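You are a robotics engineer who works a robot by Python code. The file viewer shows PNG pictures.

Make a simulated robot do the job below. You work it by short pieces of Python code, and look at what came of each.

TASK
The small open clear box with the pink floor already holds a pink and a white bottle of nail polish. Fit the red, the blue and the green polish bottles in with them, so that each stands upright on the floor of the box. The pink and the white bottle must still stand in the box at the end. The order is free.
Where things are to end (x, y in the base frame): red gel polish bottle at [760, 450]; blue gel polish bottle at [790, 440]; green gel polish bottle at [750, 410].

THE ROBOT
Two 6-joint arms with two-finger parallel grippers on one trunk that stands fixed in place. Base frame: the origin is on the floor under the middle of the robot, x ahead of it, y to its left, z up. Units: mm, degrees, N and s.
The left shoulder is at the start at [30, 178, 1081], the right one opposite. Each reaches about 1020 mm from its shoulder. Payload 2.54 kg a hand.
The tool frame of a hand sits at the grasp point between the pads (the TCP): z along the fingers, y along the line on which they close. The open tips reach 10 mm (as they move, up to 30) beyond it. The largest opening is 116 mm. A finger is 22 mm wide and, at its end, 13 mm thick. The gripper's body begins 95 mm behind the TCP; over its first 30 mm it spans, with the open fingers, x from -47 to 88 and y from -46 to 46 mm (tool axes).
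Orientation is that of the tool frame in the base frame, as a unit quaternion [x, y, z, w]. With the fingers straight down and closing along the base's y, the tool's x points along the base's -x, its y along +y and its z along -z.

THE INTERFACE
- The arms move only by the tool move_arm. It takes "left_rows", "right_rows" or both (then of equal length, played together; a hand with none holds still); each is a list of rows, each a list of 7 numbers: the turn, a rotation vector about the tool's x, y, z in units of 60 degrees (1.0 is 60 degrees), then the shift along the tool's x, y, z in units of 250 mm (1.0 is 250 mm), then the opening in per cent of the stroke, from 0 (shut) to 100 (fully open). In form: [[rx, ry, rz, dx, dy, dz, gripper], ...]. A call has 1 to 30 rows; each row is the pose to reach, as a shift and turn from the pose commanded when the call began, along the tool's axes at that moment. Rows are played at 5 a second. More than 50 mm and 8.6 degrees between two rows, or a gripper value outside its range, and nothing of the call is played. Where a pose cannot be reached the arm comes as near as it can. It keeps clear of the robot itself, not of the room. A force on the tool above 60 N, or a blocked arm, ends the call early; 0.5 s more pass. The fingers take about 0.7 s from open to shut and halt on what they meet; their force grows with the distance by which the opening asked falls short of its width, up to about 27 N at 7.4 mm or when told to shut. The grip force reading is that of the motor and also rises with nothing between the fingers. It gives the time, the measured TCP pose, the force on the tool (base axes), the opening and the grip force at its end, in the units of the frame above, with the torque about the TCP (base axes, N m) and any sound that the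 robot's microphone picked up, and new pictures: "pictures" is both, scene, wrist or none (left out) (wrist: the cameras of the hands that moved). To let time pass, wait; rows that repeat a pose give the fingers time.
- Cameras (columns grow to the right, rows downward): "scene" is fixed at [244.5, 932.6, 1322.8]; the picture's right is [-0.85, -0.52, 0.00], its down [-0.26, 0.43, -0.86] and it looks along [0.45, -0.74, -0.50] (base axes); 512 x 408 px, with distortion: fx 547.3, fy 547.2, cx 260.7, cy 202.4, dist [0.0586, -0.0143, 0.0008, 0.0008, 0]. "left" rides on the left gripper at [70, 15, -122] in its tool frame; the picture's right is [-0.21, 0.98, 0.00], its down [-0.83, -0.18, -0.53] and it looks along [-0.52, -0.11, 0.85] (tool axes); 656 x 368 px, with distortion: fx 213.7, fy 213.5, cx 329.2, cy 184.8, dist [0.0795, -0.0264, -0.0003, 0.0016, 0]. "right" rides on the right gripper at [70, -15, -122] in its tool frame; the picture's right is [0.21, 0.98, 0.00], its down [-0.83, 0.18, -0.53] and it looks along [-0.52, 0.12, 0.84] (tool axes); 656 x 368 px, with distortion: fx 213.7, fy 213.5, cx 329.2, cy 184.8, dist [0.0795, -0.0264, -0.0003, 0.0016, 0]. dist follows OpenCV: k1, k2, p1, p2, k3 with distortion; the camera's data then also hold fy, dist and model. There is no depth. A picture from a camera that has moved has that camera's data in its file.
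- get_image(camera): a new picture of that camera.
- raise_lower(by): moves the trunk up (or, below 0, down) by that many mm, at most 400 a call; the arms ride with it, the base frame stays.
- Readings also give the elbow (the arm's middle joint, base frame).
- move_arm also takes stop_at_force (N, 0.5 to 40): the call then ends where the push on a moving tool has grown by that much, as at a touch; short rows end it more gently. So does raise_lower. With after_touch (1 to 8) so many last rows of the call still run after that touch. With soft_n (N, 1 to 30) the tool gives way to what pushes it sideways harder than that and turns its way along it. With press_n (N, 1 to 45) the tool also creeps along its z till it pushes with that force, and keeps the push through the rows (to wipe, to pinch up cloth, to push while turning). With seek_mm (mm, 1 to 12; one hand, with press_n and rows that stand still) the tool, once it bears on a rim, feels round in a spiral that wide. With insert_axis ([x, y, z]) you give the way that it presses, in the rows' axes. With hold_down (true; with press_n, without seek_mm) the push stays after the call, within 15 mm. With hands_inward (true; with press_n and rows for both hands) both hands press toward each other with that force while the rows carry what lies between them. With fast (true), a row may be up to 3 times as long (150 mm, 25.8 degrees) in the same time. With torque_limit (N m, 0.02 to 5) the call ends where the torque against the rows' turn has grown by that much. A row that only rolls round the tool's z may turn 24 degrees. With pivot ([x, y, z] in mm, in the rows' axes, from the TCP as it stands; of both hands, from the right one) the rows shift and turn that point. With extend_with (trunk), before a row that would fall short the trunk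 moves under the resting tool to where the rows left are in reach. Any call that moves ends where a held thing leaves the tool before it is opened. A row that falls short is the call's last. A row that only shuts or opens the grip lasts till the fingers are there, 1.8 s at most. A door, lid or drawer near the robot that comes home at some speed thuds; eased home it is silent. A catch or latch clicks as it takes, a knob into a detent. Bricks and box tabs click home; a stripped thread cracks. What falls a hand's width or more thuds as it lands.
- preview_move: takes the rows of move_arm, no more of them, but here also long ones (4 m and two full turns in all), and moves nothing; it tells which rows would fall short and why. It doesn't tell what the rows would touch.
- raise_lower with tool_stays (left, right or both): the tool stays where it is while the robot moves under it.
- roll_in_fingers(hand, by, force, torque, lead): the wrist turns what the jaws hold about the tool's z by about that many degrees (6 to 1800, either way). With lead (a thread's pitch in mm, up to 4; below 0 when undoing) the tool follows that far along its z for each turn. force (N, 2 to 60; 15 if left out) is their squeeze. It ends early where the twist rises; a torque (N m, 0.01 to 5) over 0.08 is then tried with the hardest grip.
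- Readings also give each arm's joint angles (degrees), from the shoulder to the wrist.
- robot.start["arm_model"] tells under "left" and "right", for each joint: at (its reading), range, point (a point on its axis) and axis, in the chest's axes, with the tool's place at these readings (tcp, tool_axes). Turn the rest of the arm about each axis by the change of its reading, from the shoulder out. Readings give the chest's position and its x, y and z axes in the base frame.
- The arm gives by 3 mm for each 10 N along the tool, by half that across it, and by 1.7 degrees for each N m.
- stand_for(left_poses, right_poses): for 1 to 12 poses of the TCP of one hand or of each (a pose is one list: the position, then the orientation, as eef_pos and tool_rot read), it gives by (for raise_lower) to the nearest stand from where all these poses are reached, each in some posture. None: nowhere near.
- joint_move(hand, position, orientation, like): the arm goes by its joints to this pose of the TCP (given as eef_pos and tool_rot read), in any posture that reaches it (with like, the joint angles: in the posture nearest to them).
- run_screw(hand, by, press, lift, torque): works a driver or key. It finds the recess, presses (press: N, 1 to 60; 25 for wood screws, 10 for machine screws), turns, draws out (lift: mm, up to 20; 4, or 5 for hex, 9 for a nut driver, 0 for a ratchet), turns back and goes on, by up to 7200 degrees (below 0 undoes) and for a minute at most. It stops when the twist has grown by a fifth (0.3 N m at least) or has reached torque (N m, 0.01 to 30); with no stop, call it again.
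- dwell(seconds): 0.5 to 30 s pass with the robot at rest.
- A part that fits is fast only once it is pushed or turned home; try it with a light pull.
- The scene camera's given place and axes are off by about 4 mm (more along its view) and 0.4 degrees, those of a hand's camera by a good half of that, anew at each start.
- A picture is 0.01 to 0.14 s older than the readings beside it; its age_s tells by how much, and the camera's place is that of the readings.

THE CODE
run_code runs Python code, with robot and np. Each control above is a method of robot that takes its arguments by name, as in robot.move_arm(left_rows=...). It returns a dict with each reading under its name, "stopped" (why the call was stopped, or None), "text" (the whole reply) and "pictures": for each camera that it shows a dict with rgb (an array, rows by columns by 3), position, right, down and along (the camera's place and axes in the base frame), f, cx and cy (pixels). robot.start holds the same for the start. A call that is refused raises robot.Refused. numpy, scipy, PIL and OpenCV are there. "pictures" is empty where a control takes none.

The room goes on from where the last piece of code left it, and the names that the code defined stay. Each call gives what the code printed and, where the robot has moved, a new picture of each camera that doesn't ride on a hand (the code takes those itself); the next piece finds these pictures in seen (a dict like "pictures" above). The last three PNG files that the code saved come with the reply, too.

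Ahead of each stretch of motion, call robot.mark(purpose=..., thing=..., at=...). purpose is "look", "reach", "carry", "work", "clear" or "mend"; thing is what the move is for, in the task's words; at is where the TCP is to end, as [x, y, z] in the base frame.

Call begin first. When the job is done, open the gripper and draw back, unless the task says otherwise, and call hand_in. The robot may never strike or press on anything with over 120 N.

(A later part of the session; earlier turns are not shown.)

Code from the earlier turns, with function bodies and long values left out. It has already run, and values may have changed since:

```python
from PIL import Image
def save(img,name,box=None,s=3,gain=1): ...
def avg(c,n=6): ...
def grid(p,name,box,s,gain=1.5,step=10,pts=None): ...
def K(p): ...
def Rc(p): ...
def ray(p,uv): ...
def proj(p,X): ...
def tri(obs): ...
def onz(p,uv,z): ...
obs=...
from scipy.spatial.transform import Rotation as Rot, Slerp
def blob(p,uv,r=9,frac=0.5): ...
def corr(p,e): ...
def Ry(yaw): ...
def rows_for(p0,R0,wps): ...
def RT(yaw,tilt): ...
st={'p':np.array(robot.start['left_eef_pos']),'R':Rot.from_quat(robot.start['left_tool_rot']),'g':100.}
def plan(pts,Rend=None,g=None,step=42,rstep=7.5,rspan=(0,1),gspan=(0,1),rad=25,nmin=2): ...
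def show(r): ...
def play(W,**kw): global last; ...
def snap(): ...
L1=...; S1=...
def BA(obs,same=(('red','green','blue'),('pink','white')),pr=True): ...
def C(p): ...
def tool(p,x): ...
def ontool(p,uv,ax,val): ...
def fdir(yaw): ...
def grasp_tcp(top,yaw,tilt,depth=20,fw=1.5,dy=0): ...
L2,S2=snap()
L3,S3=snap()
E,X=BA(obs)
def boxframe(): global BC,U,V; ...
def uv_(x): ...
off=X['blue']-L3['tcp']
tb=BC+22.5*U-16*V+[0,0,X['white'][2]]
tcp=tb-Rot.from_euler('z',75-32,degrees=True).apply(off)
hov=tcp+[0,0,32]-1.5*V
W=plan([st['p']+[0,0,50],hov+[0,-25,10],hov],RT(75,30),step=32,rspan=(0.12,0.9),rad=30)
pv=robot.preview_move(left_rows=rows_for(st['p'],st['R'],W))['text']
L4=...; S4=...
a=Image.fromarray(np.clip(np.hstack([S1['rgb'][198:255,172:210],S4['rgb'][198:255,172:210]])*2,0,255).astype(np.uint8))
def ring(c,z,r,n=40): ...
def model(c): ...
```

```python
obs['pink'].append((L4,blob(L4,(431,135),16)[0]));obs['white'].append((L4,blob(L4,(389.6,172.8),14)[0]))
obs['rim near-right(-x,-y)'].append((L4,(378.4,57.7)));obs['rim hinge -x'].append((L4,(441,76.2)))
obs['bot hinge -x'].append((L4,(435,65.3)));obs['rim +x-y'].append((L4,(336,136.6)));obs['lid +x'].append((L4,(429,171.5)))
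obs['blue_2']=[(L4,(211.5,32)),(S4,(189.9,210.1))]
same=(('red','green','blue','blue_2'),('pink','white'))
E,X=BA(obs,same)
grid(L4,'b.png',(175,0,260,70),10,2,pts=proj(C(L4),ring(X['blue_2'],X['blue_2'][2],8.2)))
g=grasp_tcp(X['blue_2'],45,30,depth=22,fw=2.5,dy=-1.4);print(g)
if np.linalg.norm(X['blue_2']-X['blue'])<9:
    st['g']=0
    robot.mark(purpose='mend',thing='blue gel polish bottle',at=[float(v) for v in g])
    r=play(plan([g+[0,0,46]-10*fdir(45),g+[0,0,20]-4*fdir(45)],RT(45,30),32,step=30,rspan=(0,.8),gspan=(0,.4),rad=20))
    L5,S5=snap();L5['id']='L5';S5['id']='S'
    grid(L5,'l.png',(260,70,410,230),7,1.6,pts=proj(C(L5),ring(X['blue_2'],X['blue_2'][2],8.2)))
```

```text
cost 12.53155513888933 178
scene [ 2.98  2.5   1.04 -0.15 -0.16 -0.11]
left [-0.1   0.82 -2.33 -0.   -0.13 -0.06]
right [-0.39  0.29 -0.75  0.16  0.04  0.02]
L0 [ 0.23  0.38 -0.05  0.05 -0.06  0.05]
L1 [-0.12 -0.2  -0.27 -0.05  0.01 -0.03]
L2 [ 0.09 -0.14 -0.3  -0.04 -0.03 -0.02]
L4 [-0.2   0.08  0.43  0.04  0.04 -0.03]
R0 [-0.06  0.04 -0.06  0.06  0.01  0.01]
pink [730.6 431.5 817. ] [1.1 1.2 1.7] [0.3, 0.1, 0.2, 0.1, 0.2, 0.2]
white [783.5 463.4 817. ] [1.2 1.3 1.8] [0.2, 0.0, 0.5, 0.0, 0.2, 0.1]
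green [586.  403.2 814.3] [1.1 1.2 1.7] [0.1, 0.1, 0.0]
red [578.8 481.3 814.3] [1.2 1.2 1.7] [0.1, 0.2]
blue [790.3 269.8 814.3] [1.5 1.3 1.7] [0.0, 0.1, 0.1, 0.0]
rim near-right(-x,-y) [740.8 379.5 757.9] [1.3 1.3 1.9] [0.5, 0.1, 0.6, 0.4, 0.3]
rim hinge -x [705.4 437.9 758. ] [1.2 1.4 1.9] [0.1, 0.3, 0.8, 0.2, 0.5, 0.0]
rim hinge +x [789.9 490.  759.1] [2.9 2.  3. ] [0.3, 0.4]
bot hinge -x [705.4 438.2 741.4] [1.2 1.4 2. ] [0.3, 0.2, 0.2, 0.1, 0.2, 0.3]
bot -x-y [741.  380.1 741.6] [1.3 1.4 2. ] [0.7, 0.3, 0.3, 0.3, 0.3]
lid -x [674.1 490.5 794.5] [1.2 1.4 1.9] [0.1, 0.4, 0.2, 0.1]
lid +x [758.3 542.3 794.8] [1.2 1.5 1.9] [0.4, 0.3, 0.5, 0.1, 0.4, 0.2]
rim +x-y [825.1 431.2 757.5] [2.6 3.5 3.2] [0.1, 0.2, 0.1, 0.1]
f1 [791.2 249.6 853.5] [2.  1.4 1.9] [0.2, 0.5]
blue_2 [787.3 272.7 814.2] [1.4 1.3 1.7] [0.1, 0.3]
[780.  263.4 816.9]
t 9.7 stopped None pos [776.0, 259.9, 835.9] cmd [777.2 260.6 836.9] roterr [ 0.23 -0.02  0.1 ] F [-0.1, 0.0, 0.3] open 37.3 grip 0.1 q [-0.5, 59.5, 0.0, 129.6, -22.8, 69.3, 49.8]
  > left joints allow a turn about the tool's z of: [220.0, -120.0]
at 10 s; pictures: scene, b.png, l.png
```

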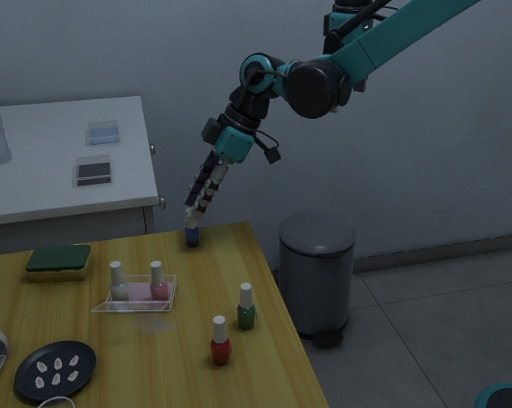

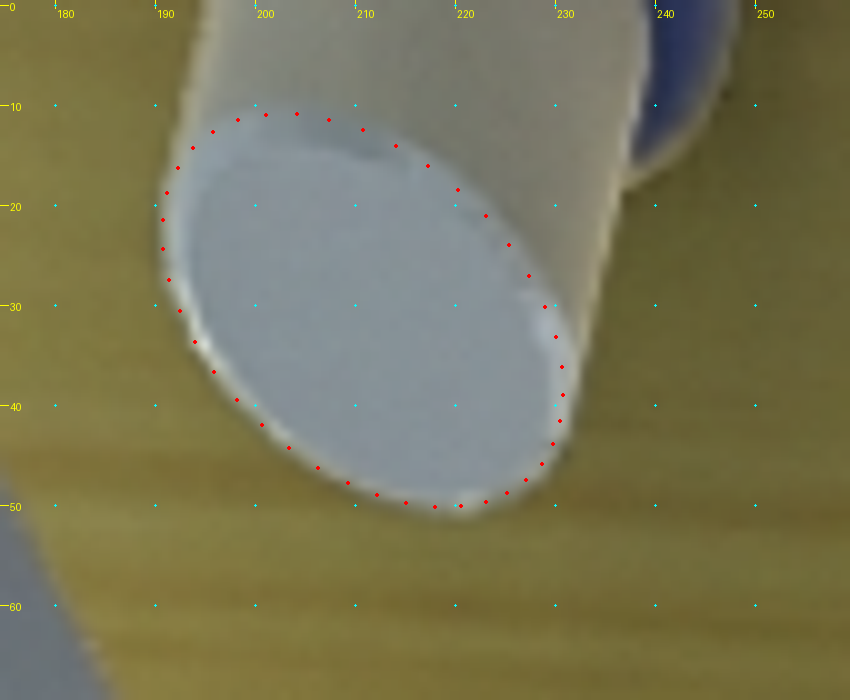

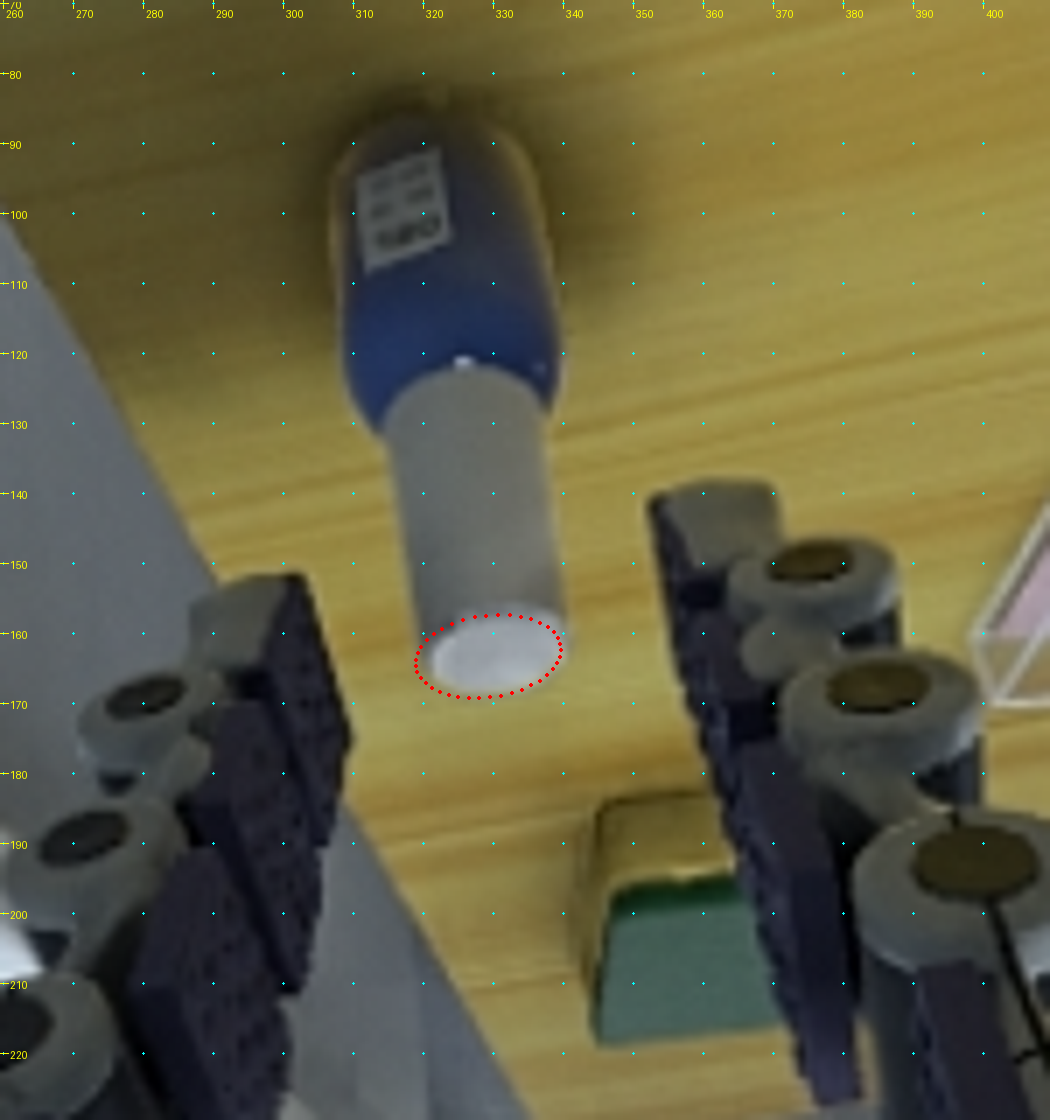

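```python
g2=st['p']+5*fdir(45)+[0,0,-19.5]
W=plan([g2],step=12); W.append((g2,st['R'],0))
r=play(W)
L6,S6=snap();L6['id']='L6';S6['id']='S'
if 15<r['left_opening']<21:
    r=play(plan([g2+[0,0,13]],step=6))
    L7,S7=snap();L7['id']='L7';S7['id']='S'
    def side(ims,box,s,name,gain=1.8):
        a=Image.fromarray(np.clip(np.hstack([i['rgb'][box[1]:box[3],box[0]:box[2]] for i in ims])*gain,0,255).astype(np.uint8)); a.resize((a.width*s,a.height*s),Image.BICUBIC).save(name)
    side([L3,L6,L7],(295,85,365,200),7,'l.png')
```

```text
t 11.1 stopped None pos [780.6, 264.4, 818.0] cmd [780.7 264.2 817.4] roterr [ 0.23 -0.02  0.1 ] F [-1.0, -0.8, 0.6] open 18.7 grip 27.1 q [-0.1, 62.2, 0.0, 130.6, -22.6, 69.2, 49.5]
  > left joints allow a turn about the tool's z of: [220.0, -120.0]
t 12.3 stopped None pos [779.1, 264.0, 829.9] cmd [780.7 264.2 830.4] roterr [ 0.23 -0.02  0.1 ] F [-0.6, 0.3, -0.1] open 18.6 grip 27.2 q [-0.1, 60.6, 0.0, 129.4, -22.6, 69.3, 49.5]
  > left joints allow a turn about the tool's z of: [220.0, -120.0]
at 12 s; pictures: scene, l.png
```

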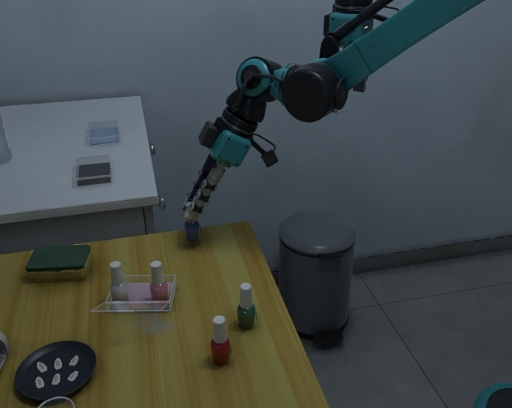

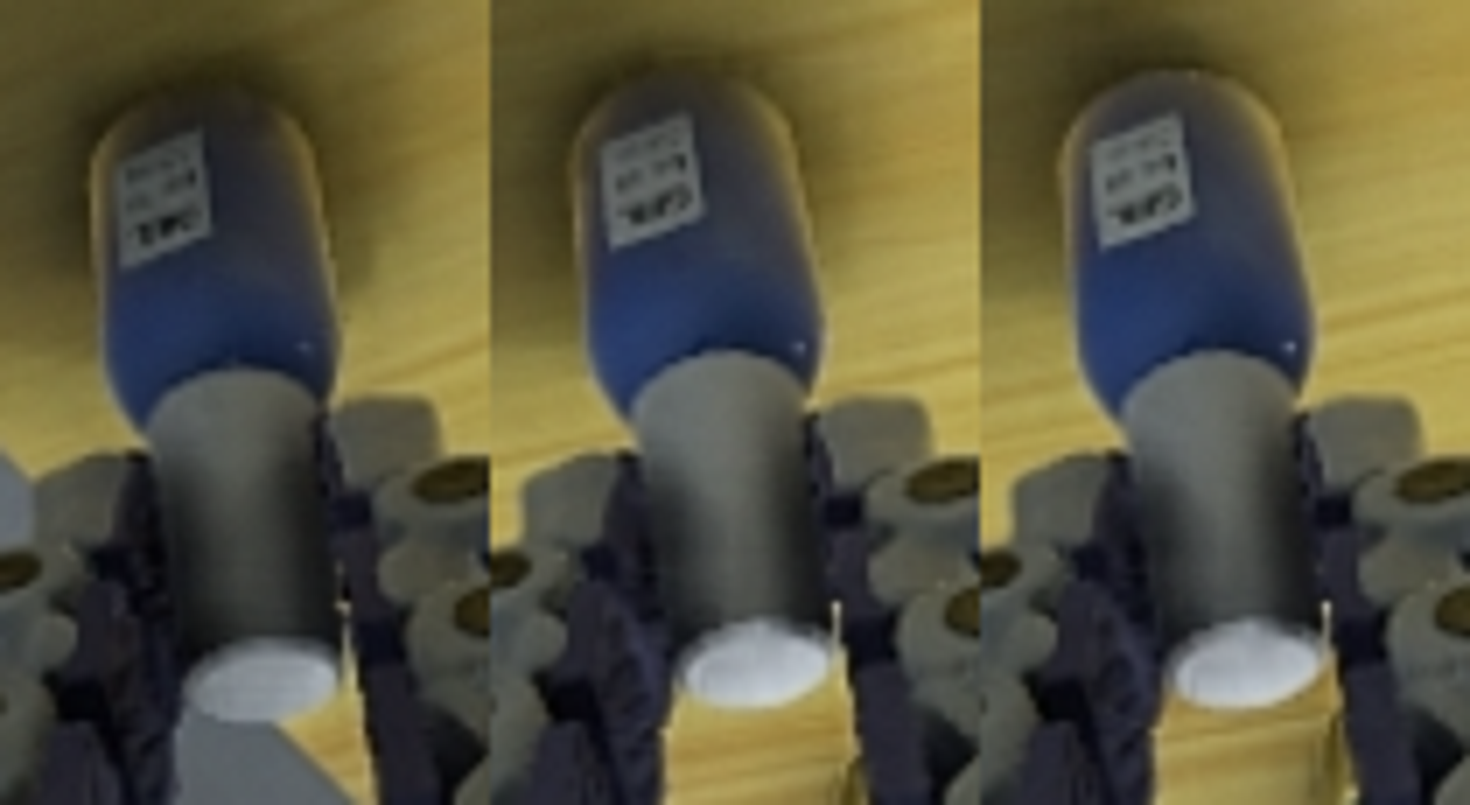

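```python
boxframe()
off=X['blue_2']-L6['tcp']; print(off)
tb=BC+22.5*U-16*V+[0,0,X['white'][2]]
tcp=tb-Rot.from_euler('z',76-45,degrees=True).apply(off); print(tb,tcp)
hov=tcp+[0,0,28]-1.5*V
W=plan([hov+[-2,-65,2],hov],RT(76,30),step=22,rspan=(0.0,0.9),rad=30)
pv=robot.preview_move(left_rows=rows_for(st['p'],st['R'],W))['text'];print(len(W),pv)
if pv.startswith('every'):
    robot.mark(purpose='carry',thing='blue gel polish bottle',at=[float(v) for v in tcp])
    r=play(W)
    L8,S8=snap();L8['id']='L8';S8['id']='S'
    grid(L8,'l.png',(250,50,470,230),5,1.6,pts=proj(C(L8),[X[k] for k in X]))
    grid(S8,'s.png',(85,205,195,320),9,1.6)
    side([L7,L8],(295,85,365,200),6,'b.png')
```

```text
[ 6.7  8.3 -3.8]
[792.9 432.8 817. ] [791.4 422.2 820.7]
10 every row is in reach
t 15.4 stopped None pos [793.6, 421.9, 849.9] cmd [792.2 420.9 848.7] roterr [ 0.02 -0.28 -0.03] F [0.0, -0.4, -0.7] open 18.6 grip 27.0 q [9.6, 71.8, 0.0, 112.5, -28.0, 78.0, 69.5]
  > left joints allow a turn about the tool's z of: [240.0, -100.0]
at 15 s; pictures: scene, l.png, s.png, b.png
```

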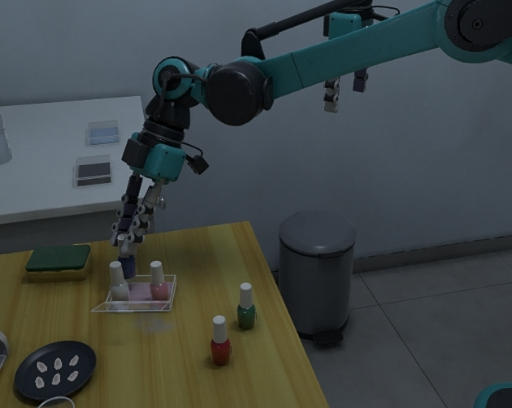

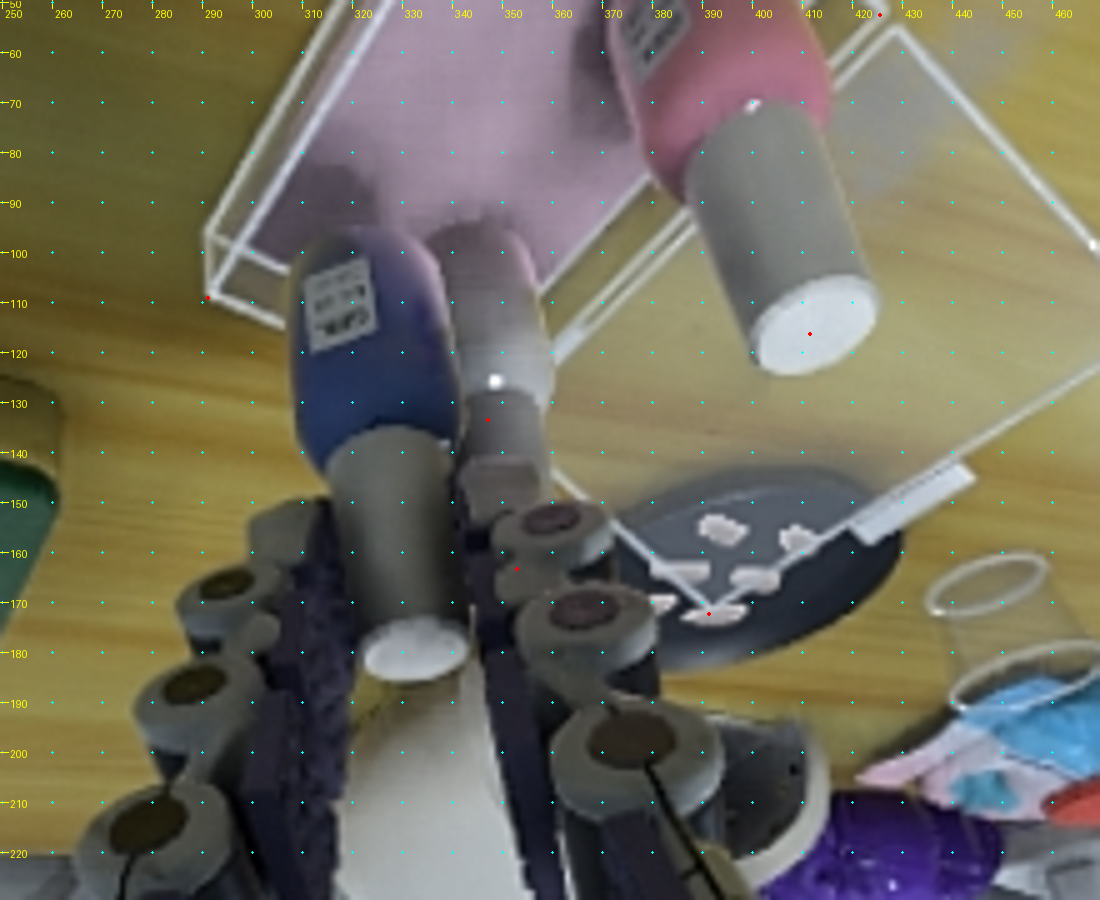

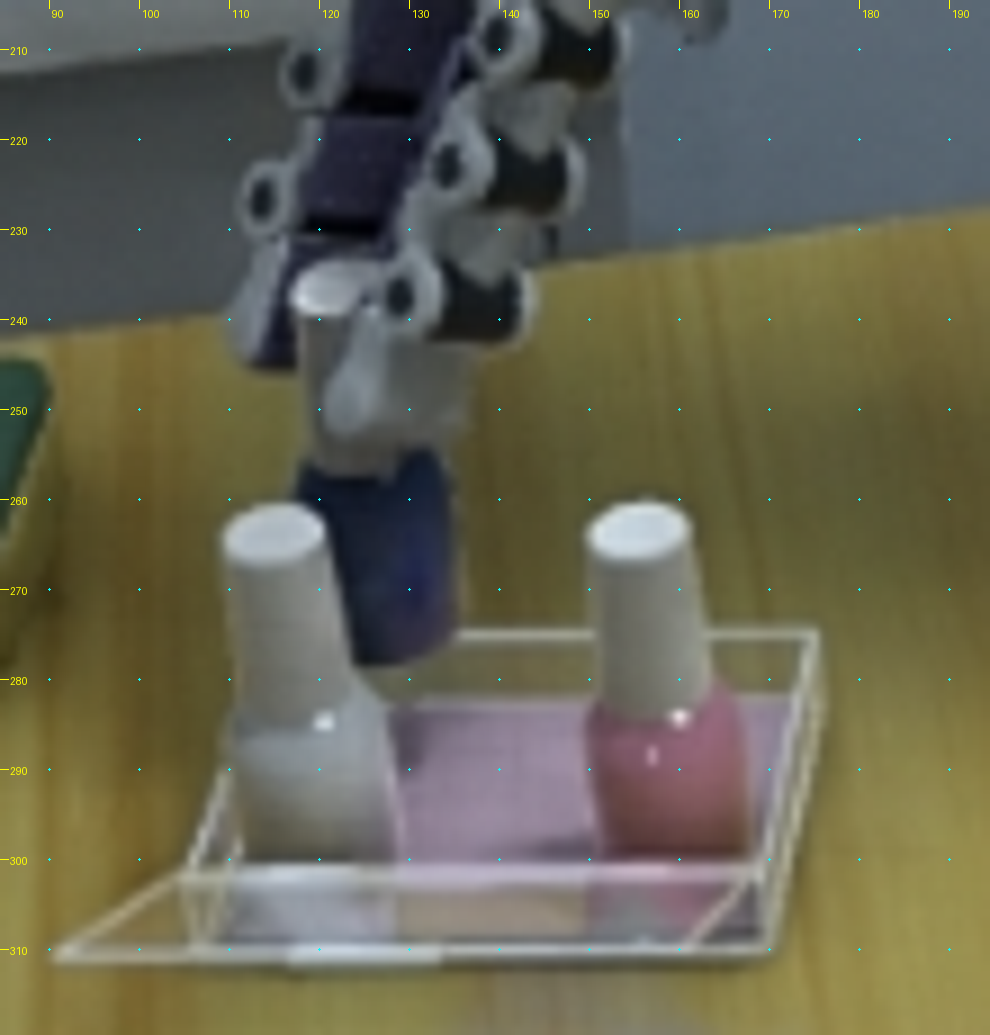

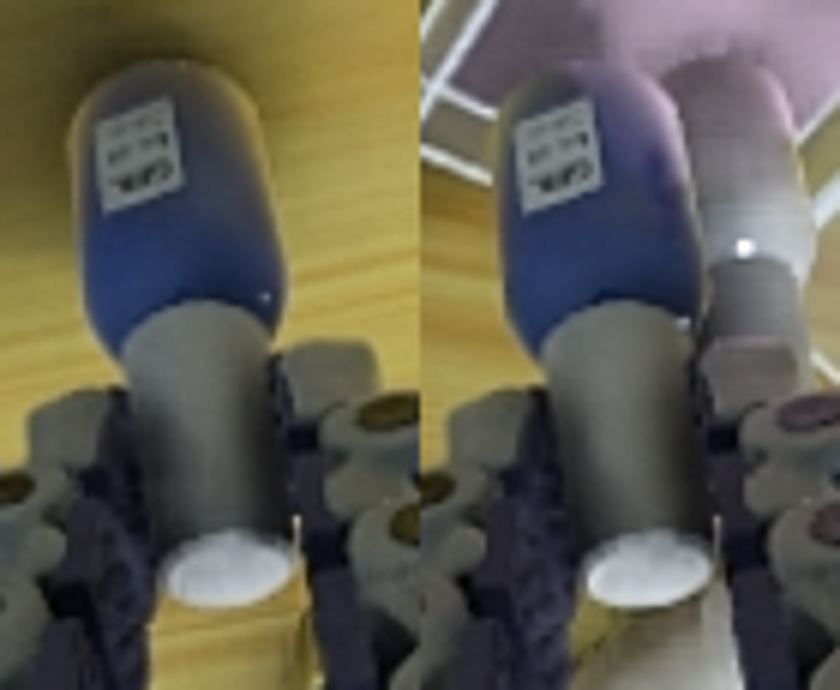

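```python
obs['pink'].append((L8,blob(L8,(412,114),18)[0]))
obs['rim +x-y'].append((L8,(291.8,108.6)));obs['lid +x'].append((L8,(391.8,171.8)))
obs['blue_2'] += [(L5,(330,162.5)),(L6,(332.6,179.3))]
obs['blue_3']=[(L8,(332.6,179.3)),(S8,(122.2,236.7))]
E,X=BA(obs,same);boxframe()
for k in X: print(k,uv_(X[k]))
def carried(pa,pb,x):
    a,b=C(pa),C(pb); return b['position']+Rc(b).T@(Rc(a)@(x-a['position']))
print('rigid top',uv_(carried(L6,L8,X['blue_2'])),'bottom',uv_(carried(L6,L8,X['blue_2']-[0,0,74])))
```

```text
cost 13.97373728359491 210
scene [ 3.19  2.11  1.82 -0.14 -0.17 -0.11]
left [-0.71  1.04 -2.35 -0.01 -0.12 -0.06]
right [-0.58  0.23 -0.71  0.16  0.05  0.02]
L0 [ 0.23  0.42 -0.02  0.05 -0.06  0.05]
L1 [-0.05 -0.35 -0.33 -0.07 -0.01 -0.03]
L2 [ 0.18 -0.27 -0.41 -0.05 -0.05 -0.01]
L4 [ 0.1  -0.31  0.28  0.02  0.03 -0.04]
L5 [-0.11  0.4   0.04  0.04  0.01  0.  ]
L6 [-0.26 -0.03  0.   -0.    0.02  0.  ]
L8 [-0.19  0.3   0.25  0.01  0.02 -0.01]
R0 [-0.09  0.04 -0.06  0.06  0.02  0.01]
pink [730.5 430.7 817.2] [1.  1.  1.7] [0.3, 0.1, 0.2, 0.1, 0.1, 0.2, 0.1]
white [783.4 462.7 817.1] [1.  1.1 1.7] [0.2, 0.1, 0.5, 0.0, 0.2, 0.1]
green [586.  402.6 814.4] [1.  1.  1.6] [0.1, 0.1, 0.0]
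red [578.8 480.6 814.4] [1.1 1.  1.6] [0.1, 0.2]
blue [790.2 269.3 814.5] [1.4 1.1 1.6] [0.0, 0.2, 0.1, 0.0]
rim near-right(-x,-y) [740.7 378.9 758.1] [1.1 1.2 1.9] [0.6, 0.0, 0.6, 0.4, 0.3]
rim hinge -x [705.4 437.2 758.1] [1.  1.2 1.9] [0.1, 0.3, 0.8, 0.2, 0.5, 0.0]
rim hinge +x [789.8 489.2 759.3] [2.8 1.9 2.9] [0.3, 0.4]
bot hinge -x [705.5 437.5 741.6] [1.  1.2 1.9] [0.3, 0.2, 0.2, 0.1, 0.1, 0.3]
bot -x-y [741.  379.4 741.8] [1.2 1.2 1.9] [0.7, 0.3, 0.2, 0.3, 0.3]
lid -x [674.1 489.8 794.6] [1.  1.2 1.8] [0.1, 0.4, 0.2, 0.1]
lid +x [758.3 541.6 794.9] [1.1 1.3 1.8] [0.5, 0.3, 0.5, 0.2, 0.3, 0.2, 0.3]
rim +x-y [825.6 431.5 757. ] [1.7 2.1 2.5] [0.1, 0.2, 0.2, 0.3, 0.1]
f1 [791.1 249.  853.6] [1.9 1.2 1.9] [0.2, 0.5]
blue_2 [787.1 272.3 814.4] [1.2 1.1 1.6] [0.1, 0.3, 0.1, 0.0]
blue_3 [793.8 431.5 845.6] [1.  1.1 1.7] [0.0, 0.0]
pink [-31.4  15.3 817.2]
white [ 30.4  15.  817.1]
green [-169.4   66.5  814.4]
red [-134.9  136.9  814.4]
blue [ -64.6 -153.6  814.5]
rim near-right(-x,-y) [-49.7 -34.3 758.1]
rim hinge -x [-49.4  33.9 758.1]
rim hinge +x [ 49.7  34.3 759.3]
bot hinge -x [-49.2  34.2 741.6]
bot -x-y [-49.2 -34.  741.8]
lid -x [-48.7  95.1 794.6]
lid +x [ 50.1  95.5 794.9]
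rim +x-y [ 50.1 -33.6 757. ]
f1 [ -74.4 -171.4  853.6]
blue_2 [ -65.6 -149.4  814.4]
blue_3 [ 23.  -17.  845.6]
rigid top [ 22.  -17.9 846.4] bottom [ 22.3 -18.1 772.4]
at 15 s; pictures: none, as the robot has not moved
```

```python
a=st['p']+1.5*V
W=[(a+[0,0,-6],st['R'],0),(a+[0,0,-15],st['R'],0),(a+[0,0,-24],st['R'],0),(a+[0,0,-27.5],st['R'],0),(a+[0,0,-29.5],st['R'],0)]
r=play(W,stop_at_force=3)
L9,S9=snap();L9['id']='L9';S9['id']='S'
grid(L9,'l.png',(250,50,470,230),5,1.6,pts=proj(C(L9),[X[k] for k in X]))
grid(S9,'s.png',(85,205,195,320),9,1.6)
side([L8,L9],(295,85,365,200),6,'b.png')
print(uv_(carried(L8,L9,X['blue_3'])))
```

```text
t 17.1 stopped None pos [791.7, 422.7, 821.2] cmd [791.4 422.2 819.2] roterr [ 0.17 -0.3  -0.03] F [-0.2, -0.6, 0.8] open 18.6 grip 26.9 q [9.7, 74.6, 0.0, 114.9, -28.0, 77.9, 69.4]
  > left joints allow a turn about the tool's z of: [240.0, -100.0]
[ 22.5 -15.3 816.8]
at 17 s; pictures: scene, l.png, s.png, b.png
```

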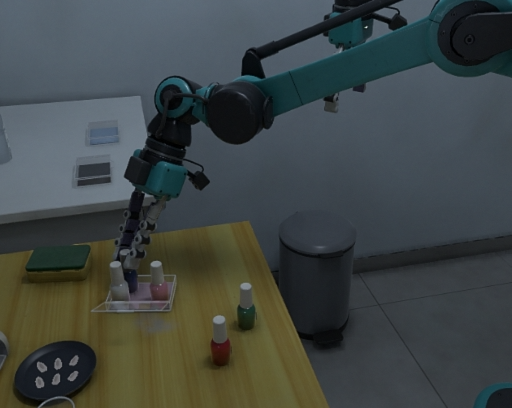

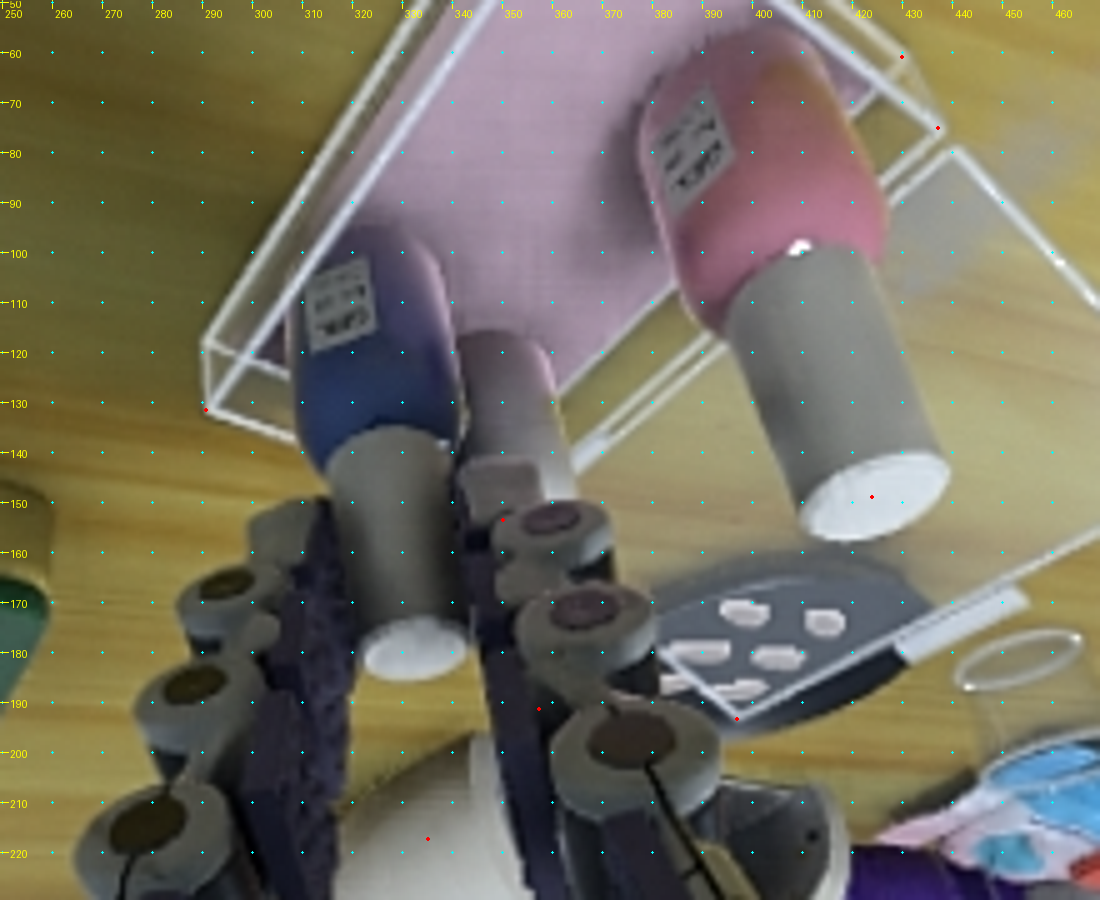

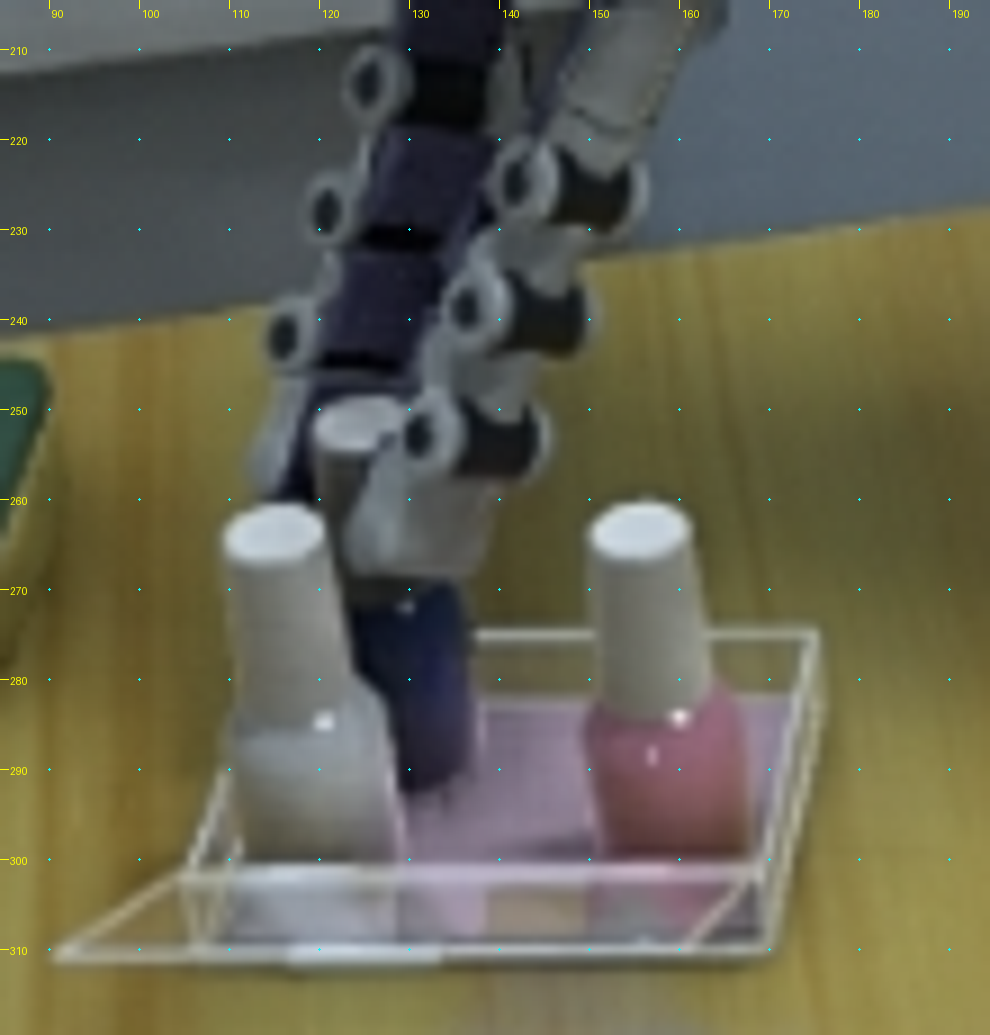

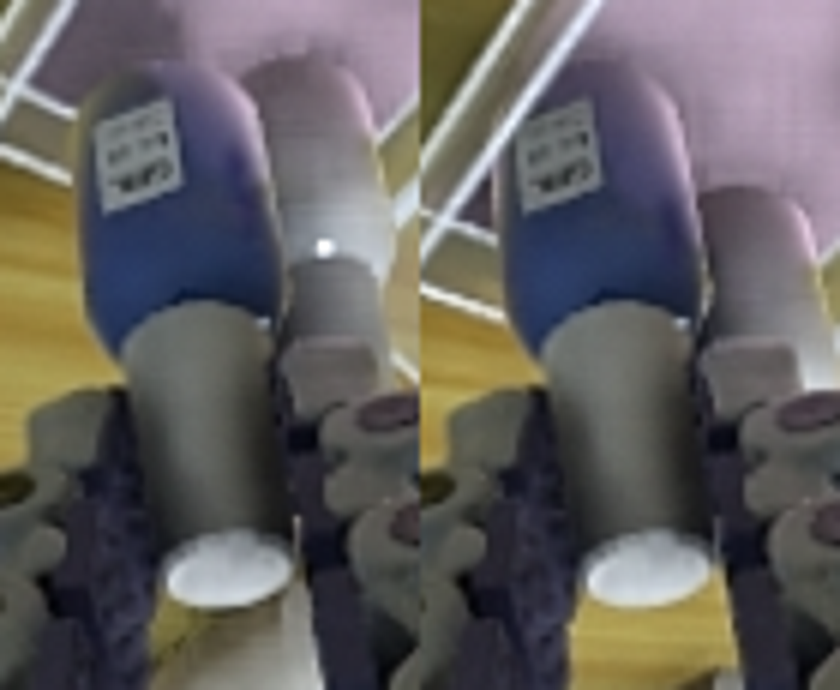

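```python
up=st['p']+[0,0,58]-12*fdir(76)
robot.mark(purpose='clear',thing='blue gel polish bottle',at=[float(v) for v in up])
W=[(st['p'],st['R'],25)]; st['g']=25
W+=plan([up],step=24)
r=play(W)
gr=grasp_tcp(X['red'],25,10,depth=20,fw=2.5,dy=-1.4); hov=gr+[0,0,32]
if not r['stopped']:
    W=plan([gr+[25,-5,62],hov],RT(25,10),32,rspan=(0,.92),rad=30)
    pv=robot.preview_move(left_rows=rows_for(st['p'],st['R'],W))['text'];print(len(W),pv,gr)
    if pv.startswith('every'):
        robot.mark(purpose='reach',thing='red gel polish bottle',at=[float(v) for v in gr])
        r=play(W)
        L10,S10=snap();L10['id']='L10';S10['id']='S'
        grid(L10,'l.png',(230,70,450,280),5,1.6,pts=proj(C(L10),ring(X['red'],X['red'][2],8.2)+[X['pink'],X['white']]))
        grid(S10,'s.png',(85,235,270,375),6,1.6)
```

```text
t 18.8 stopped None pos [787.0, 409.8, 877.6] cmd [788.5 410.5 877.2] roterr [ 0.04 -0.26 -0.12] F [0.7, 0.0, 0.3] open 29.4 grip 0.1 q [8.7, 67.9, 0.0, 111.4, -28.1, 78.4, 70.2]
  > left joints allow a turn about the tool's z of: [240.0, -100.0]
10 every row is in reach [577.2 478.3 822.5]
t 21.3 stopped None pos [575.4, 477.8, 856.2] cmd [577.2 478.3 854.5] roterr [0.11 0.03 0.18] F [-0.2, -0.1, 0.5] open 36.7 grip 0.0 q [29.1, 44.4, 0.0, 135.3, 0.8, 79.8, -4.1]
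  > left joints allow a turn about the tool's z of: [160.0, -170.0]
at 21 s; pictures: scene, l.png, s.png
```

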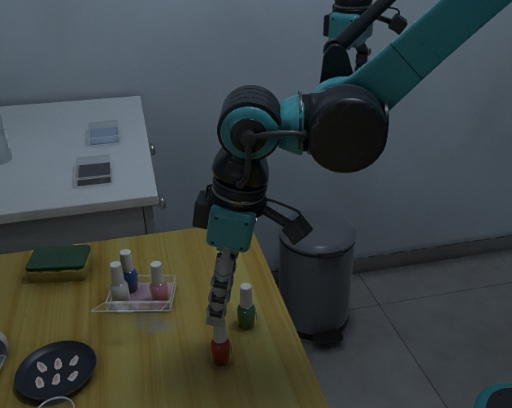

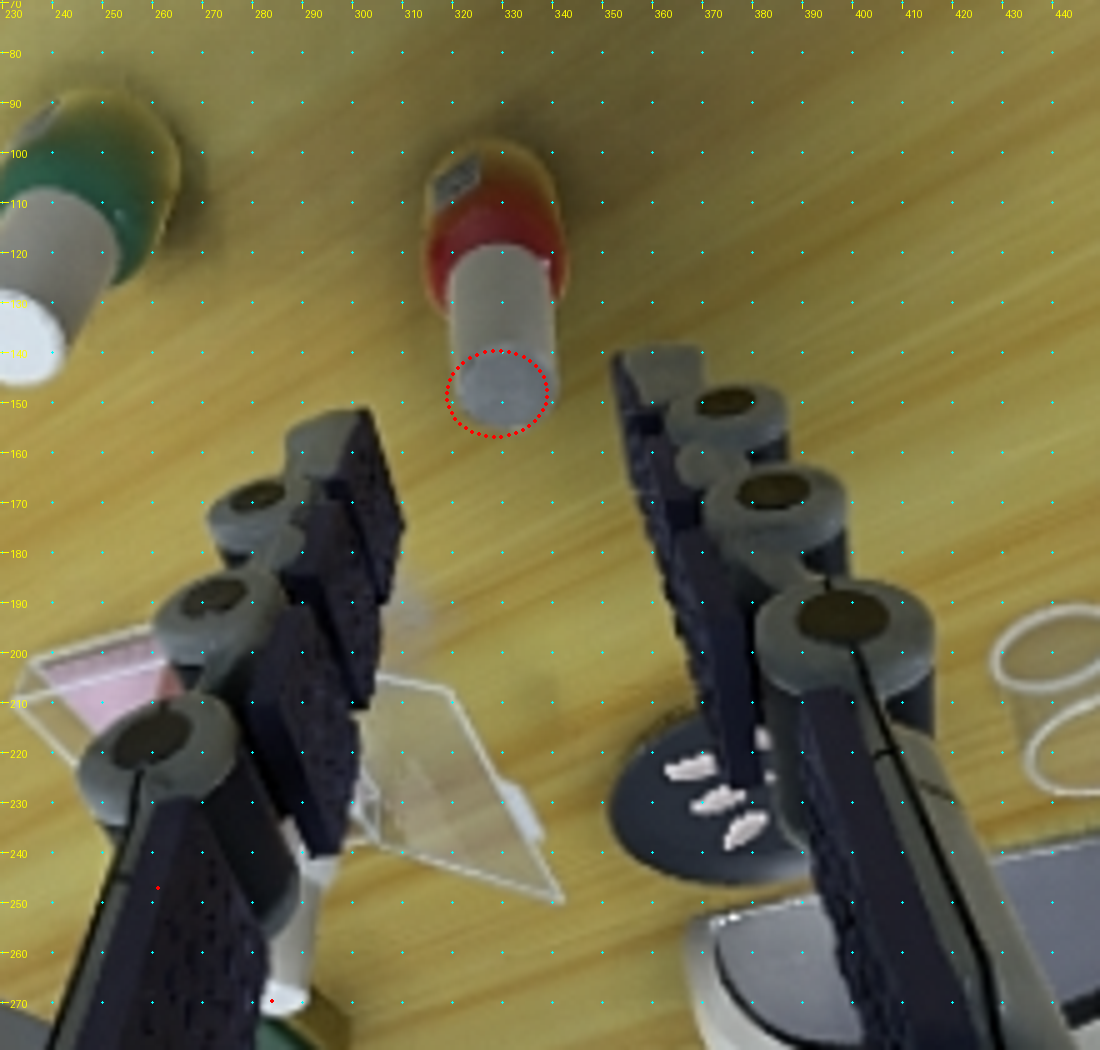

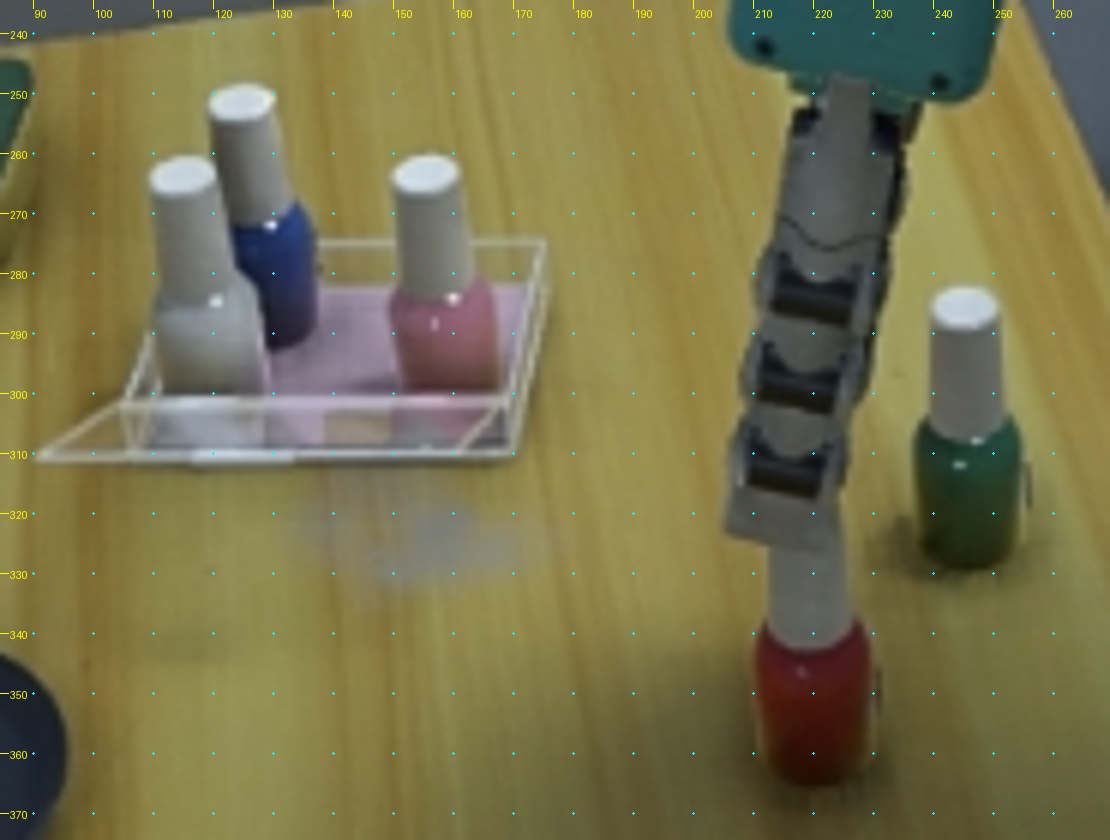

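```python
obs['red'].append((L10,(330.4,147.0)));obs['green'].append((L10,blob(L10,(231,137),18)[0]))
obs['lid +x'].append((L10,(342.3,250)));obs['lid -x'].append((L10,(319.8,207.8)))
obs['pink'].append((L9,blob(L9,(424,149),20)[0]));obs['rim +x-y'].append((L9,(291.5,131.7)));obs['lid +x'].append((L9,(397.2,192.8)));obs['rim hinge -x'].append((L9,(437.8,75.8)))
obs['blue_4']=[(L9,(332.6,179.3)),(S10,blob(S10,(125,251.5),9)[0])]
same=(('red','green','blue','blue_2'),('pink','white','blue_4'))
E,X=BA(obs,same);boxframe()
for k in ('pink','white','blue_4'): print(k,uv_(X[k]))
# tool frame tied to the camera (nominal mount)
Rm_=np.mean([p['Rt'].inv().apply(Rc(p)) for p in (L1,L2,L4,L5,L6,L8,L9,L10)],0)
def ctool(p,x):
    c=C(p); return np.array([70,15,-122])+Rm_.T@(Rc(c)@(x-c['position']))
print('held',ctool(L6,X['blue_2']),ctool(L9,X['blue_4']),ctool(L2,X['blue']),'tip',ctool(L1,X['f1']),'red',ctool(L10,X['red']))
```

```text
cost 18.646490944788216 243
scene [ 4.17  2.54  0.47 -0.14 -0.12 -0.12]
left [-1.27  0.9  -2.64 -0.03 -0.14 -0.05]
right [-0.96 -0.06 -1.24  0.14  0.06  0.01]
L0 [ 0.39  0.16 -0.05  0.04 -0.1   0.06]
L1 [ 0.06 -0.36 -0.34 -0.07 -0.01 -0.04]
L10 [-0.53  0.71 -0.14  0.02  0.05  0.04]
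L2 [ 0.3  -0.43 -0.35 -0.05 -0.04 -0.02]
L4 [ 0.34 -0.3   0.36  0.02  0.01 -0.04]
L5 [-0.12  0.28  0.03  0.02  0.01  0.  ]
L6 [-0.27 -0.22 -0.   -0.02  0.02  0.  ]
L8 [ 0.1   0.31  0.27  0.01 -0.   -0.01]
L9 [-0.46 -0.01  0.02 -0.    0.   -0.01]
R0 [-0.15 -0.01 -0.1   0.05  0.02  0.  ]
pink [730.5 430.9 816.7] [0.9 0.9 1.6] [0.3, 0.0, 0.3, 0.1, 0.2, 0.1, 0.1, 0.1]
white [783.5 462.9 816.6] [0.9 1.  1.6] [0.2, 0.1, 0.5, 0.0, 0.2, 0.1]
green [585.6 403.  813.8] [0.9 0.9 1.5] [0.3, 0.1, 0.1, 0.2]
red [578.5 480.6 813.8] [0.9 0.8 1.5] [0.2, 0.1, 0.1]
blue [790.6 269.1 813.8] [1.2 1.  1.5] [0.1, 0.2, 0.1, 0.1]
rim near-right(-x,-y) [740.8 378.9 757.4] [1.  1.1 1.7] [0.5, 0.1, 0.6, 0.4, 0.3]
rim hinge -x [705.4 437.8 757.3] [0.9 1.  1.7] [0.3, 0.4, 0.8, 0.1, 0.6, 0.2, 0.4]
rim hinge +x [790.  489.6 758.6] [2.7 1.8 2.9] [0.3, 0.4]
bot hinge -x [705.3 437.8 740.9] [0.9 1.1 1.7] [0.2, 0.2, 0.2, 0.1, 0.2, 0.3]
bot -x-y [741.  379.5 741. ] [1.  1.1 1.8] [0.7, 0.3, 0.2, 0.3, 0.3]
lid -x [674.  490.4 794.1] [0.9 1.  1.7] [0.3, 0.5, 0.1, 0.1, 0.5]
lid +x [758.3 541.9 794.4] [0.9 1.1 1.7] [0.5, 0.2, 0.6, 0.2, 0.3, 0.3, 0.3, 0.4, 0.5]
rim +x-y [826.  431.7 756.2] [1.5 2.  2.4] [0.1, 0.3, 0.1, 0.3, 0.1, 0.2]
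f1 [791.5 248.7 853.1] [1.8 1.2 1.7] [0.2, 0.4]
blue_2 [787.5 272.1 813.7] [1.1 1.  1.5] [0.1, 0.3, 0.0, 0.0]
blue_3 [794.  431.7 845.2] [0.9 1.  1.5] [0.1, 0.1]
blue_4 [793.1 431.6 816.8] [0.9 1.  1.6] [0.0, 0.1]
pink [-31.6  15.3 816.7]
white [ 30.4  15.  816.6]
blue_4 [ 22.3 -16.7 816.8]
held [-7.3  0.5  9.7] [-7.5  0.4 10.1] [-9.4  0.2 10.3] tip [-11.3 -19.2  30.7] red [ 3.5  1.4 43.4]
at 21 s; pictures: none, as the robot has not moved
```

```python
g2=st['p']+st['R'].apply([4.7,1.0,34.5])
W=plan([g2],step=16); W.append((g2,st['R'],0))
r=play(W)
L11,S11=snap();L11['id']='L11';S11['id']='S'
if 15<r['left_opening']<21:
    off=X['red']-L11['tcp']; tr=(X['pink']+X['white'])/2
    tcp=tr-Rot.from_euler('z',15-25,degrees=True).apply(off); print(off,tr,tcp)
    robot.mark(purpose='carry',thing='red gel polish bottle',at=[float(v) for v in tcp])
    r=play(plan([g2+[0,0,14]],step=7))
    L12,S12=snap();L12['id']='L12';S12['id']='S'
    side([L11,L12],(295,100,365,200),7,'b.png')
    grid(L11,'l.png',(290,110,375,200),10,1.8,pts=proj(C(L11),ring(X['red'],X['red'][2],8.2)))
```

```text
t 23.2 stopped None pos [576.1, 480.3, 820.2] cmd [578.  479.8 819.7] roterr [0.08 0.14 0.29] F [-0.4, 0.7, 1.2] open 17.4 grip 27.2 q [29.2, 48.9, 0.0, 139.5, 0.7, 79.9, -4.1]
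  > left joints allow a turn about the tool's z of: [160.0, -170.0]
[ 2.4  0.3 -6.4] [757.  446.9 816.6] [754.6 447.  823.1]
t 24.1 stopped None pos [577.1, 479.7, 833.7] cmd [578.  479.8 833.7] roterr [0.08 0.14 0.29] F [0.5, 0.8, -0.6] open 17.4 grip 26.9 q [29.2, 47.2, 0.0, 137.8, 0.7, 79.9, -4.1]
  > left joints allow a turn about the tool's z of: [160.0, -170.0]
at 24 s; pictures: scene, b.png, l.png
```

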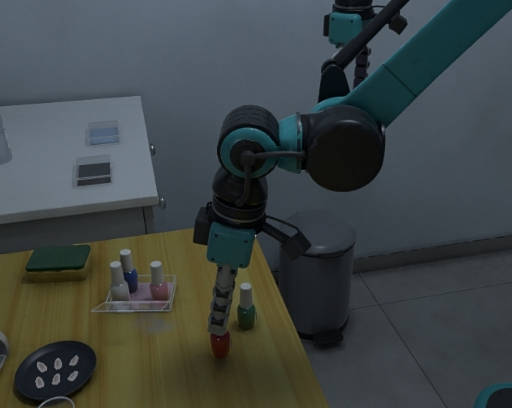

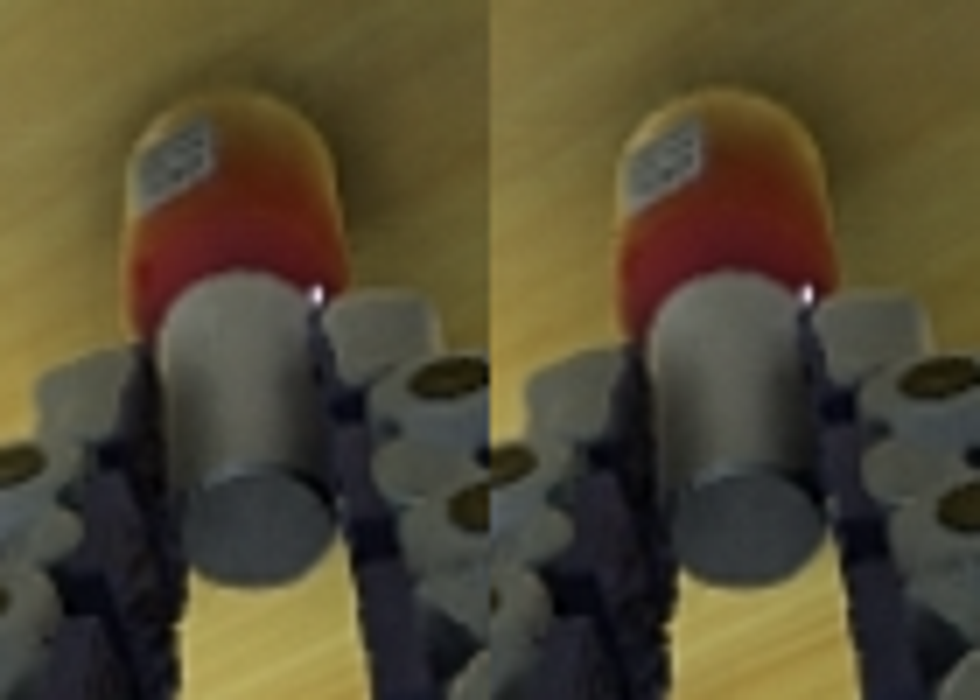

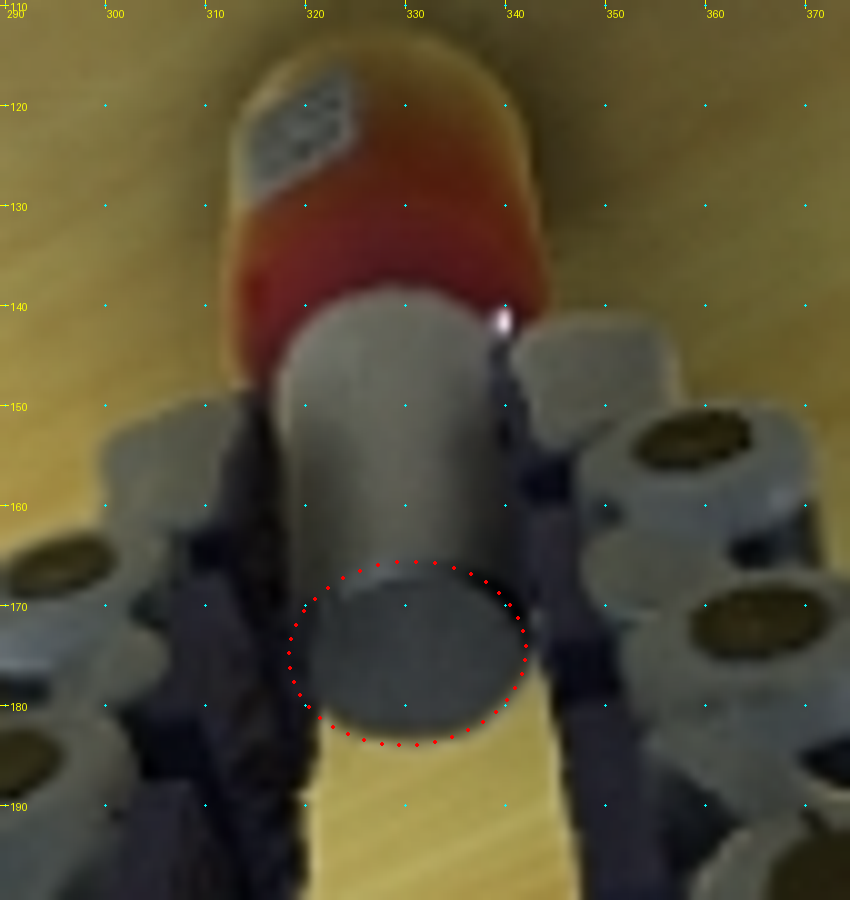

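```python
hov=tcp+[0,0,45]
W=plan([np.array([620,472,tcp[2]+95]),tcp+[0,0,95],hov],RT(15,10),step=24,rspan=(0.1,0.7),rad=20)
pv=robot.preview_move(left_rows=rows_for(st['p'],st['R'],W))['text'];print(len(W),pv)
if pv.startswith('every'):
    r=play(W)
    L13,S13=snap();L13['id']='L13';S13['id']='S'
    grid(L13,'l.png',(250,50,420,210),6,1.6,pts=proj(C(L13),[X[k] for k in X if k not in('blue_3',)]))
    grid(S13,'s.png',(85,205,195,320),9,1.6)
    side([L12,L13],(295,100,365,200),6,'b.png')
    print(uv_(carried(L11,L13,X['red'])))
```

```text
14 every row is in reach
t 27.4 stopped None pos [753.4, 446.0, 868.3] cmd [754.6 447.  868.1] roterr [-0.04 -0.08  0.12] F [-0.2, -0.3, -0.1] open 17.4 grip 27.8 q [20.7, 64.8, 0.0, 110.9, 1.1, 79.8, -5.7]
  > left joints allow a turn about the tool's z of: [160.0, -170.0]
[ -2.5  15.1 863.4]
at 28 s; pictures: scene, l.png, s.png, b.png
```

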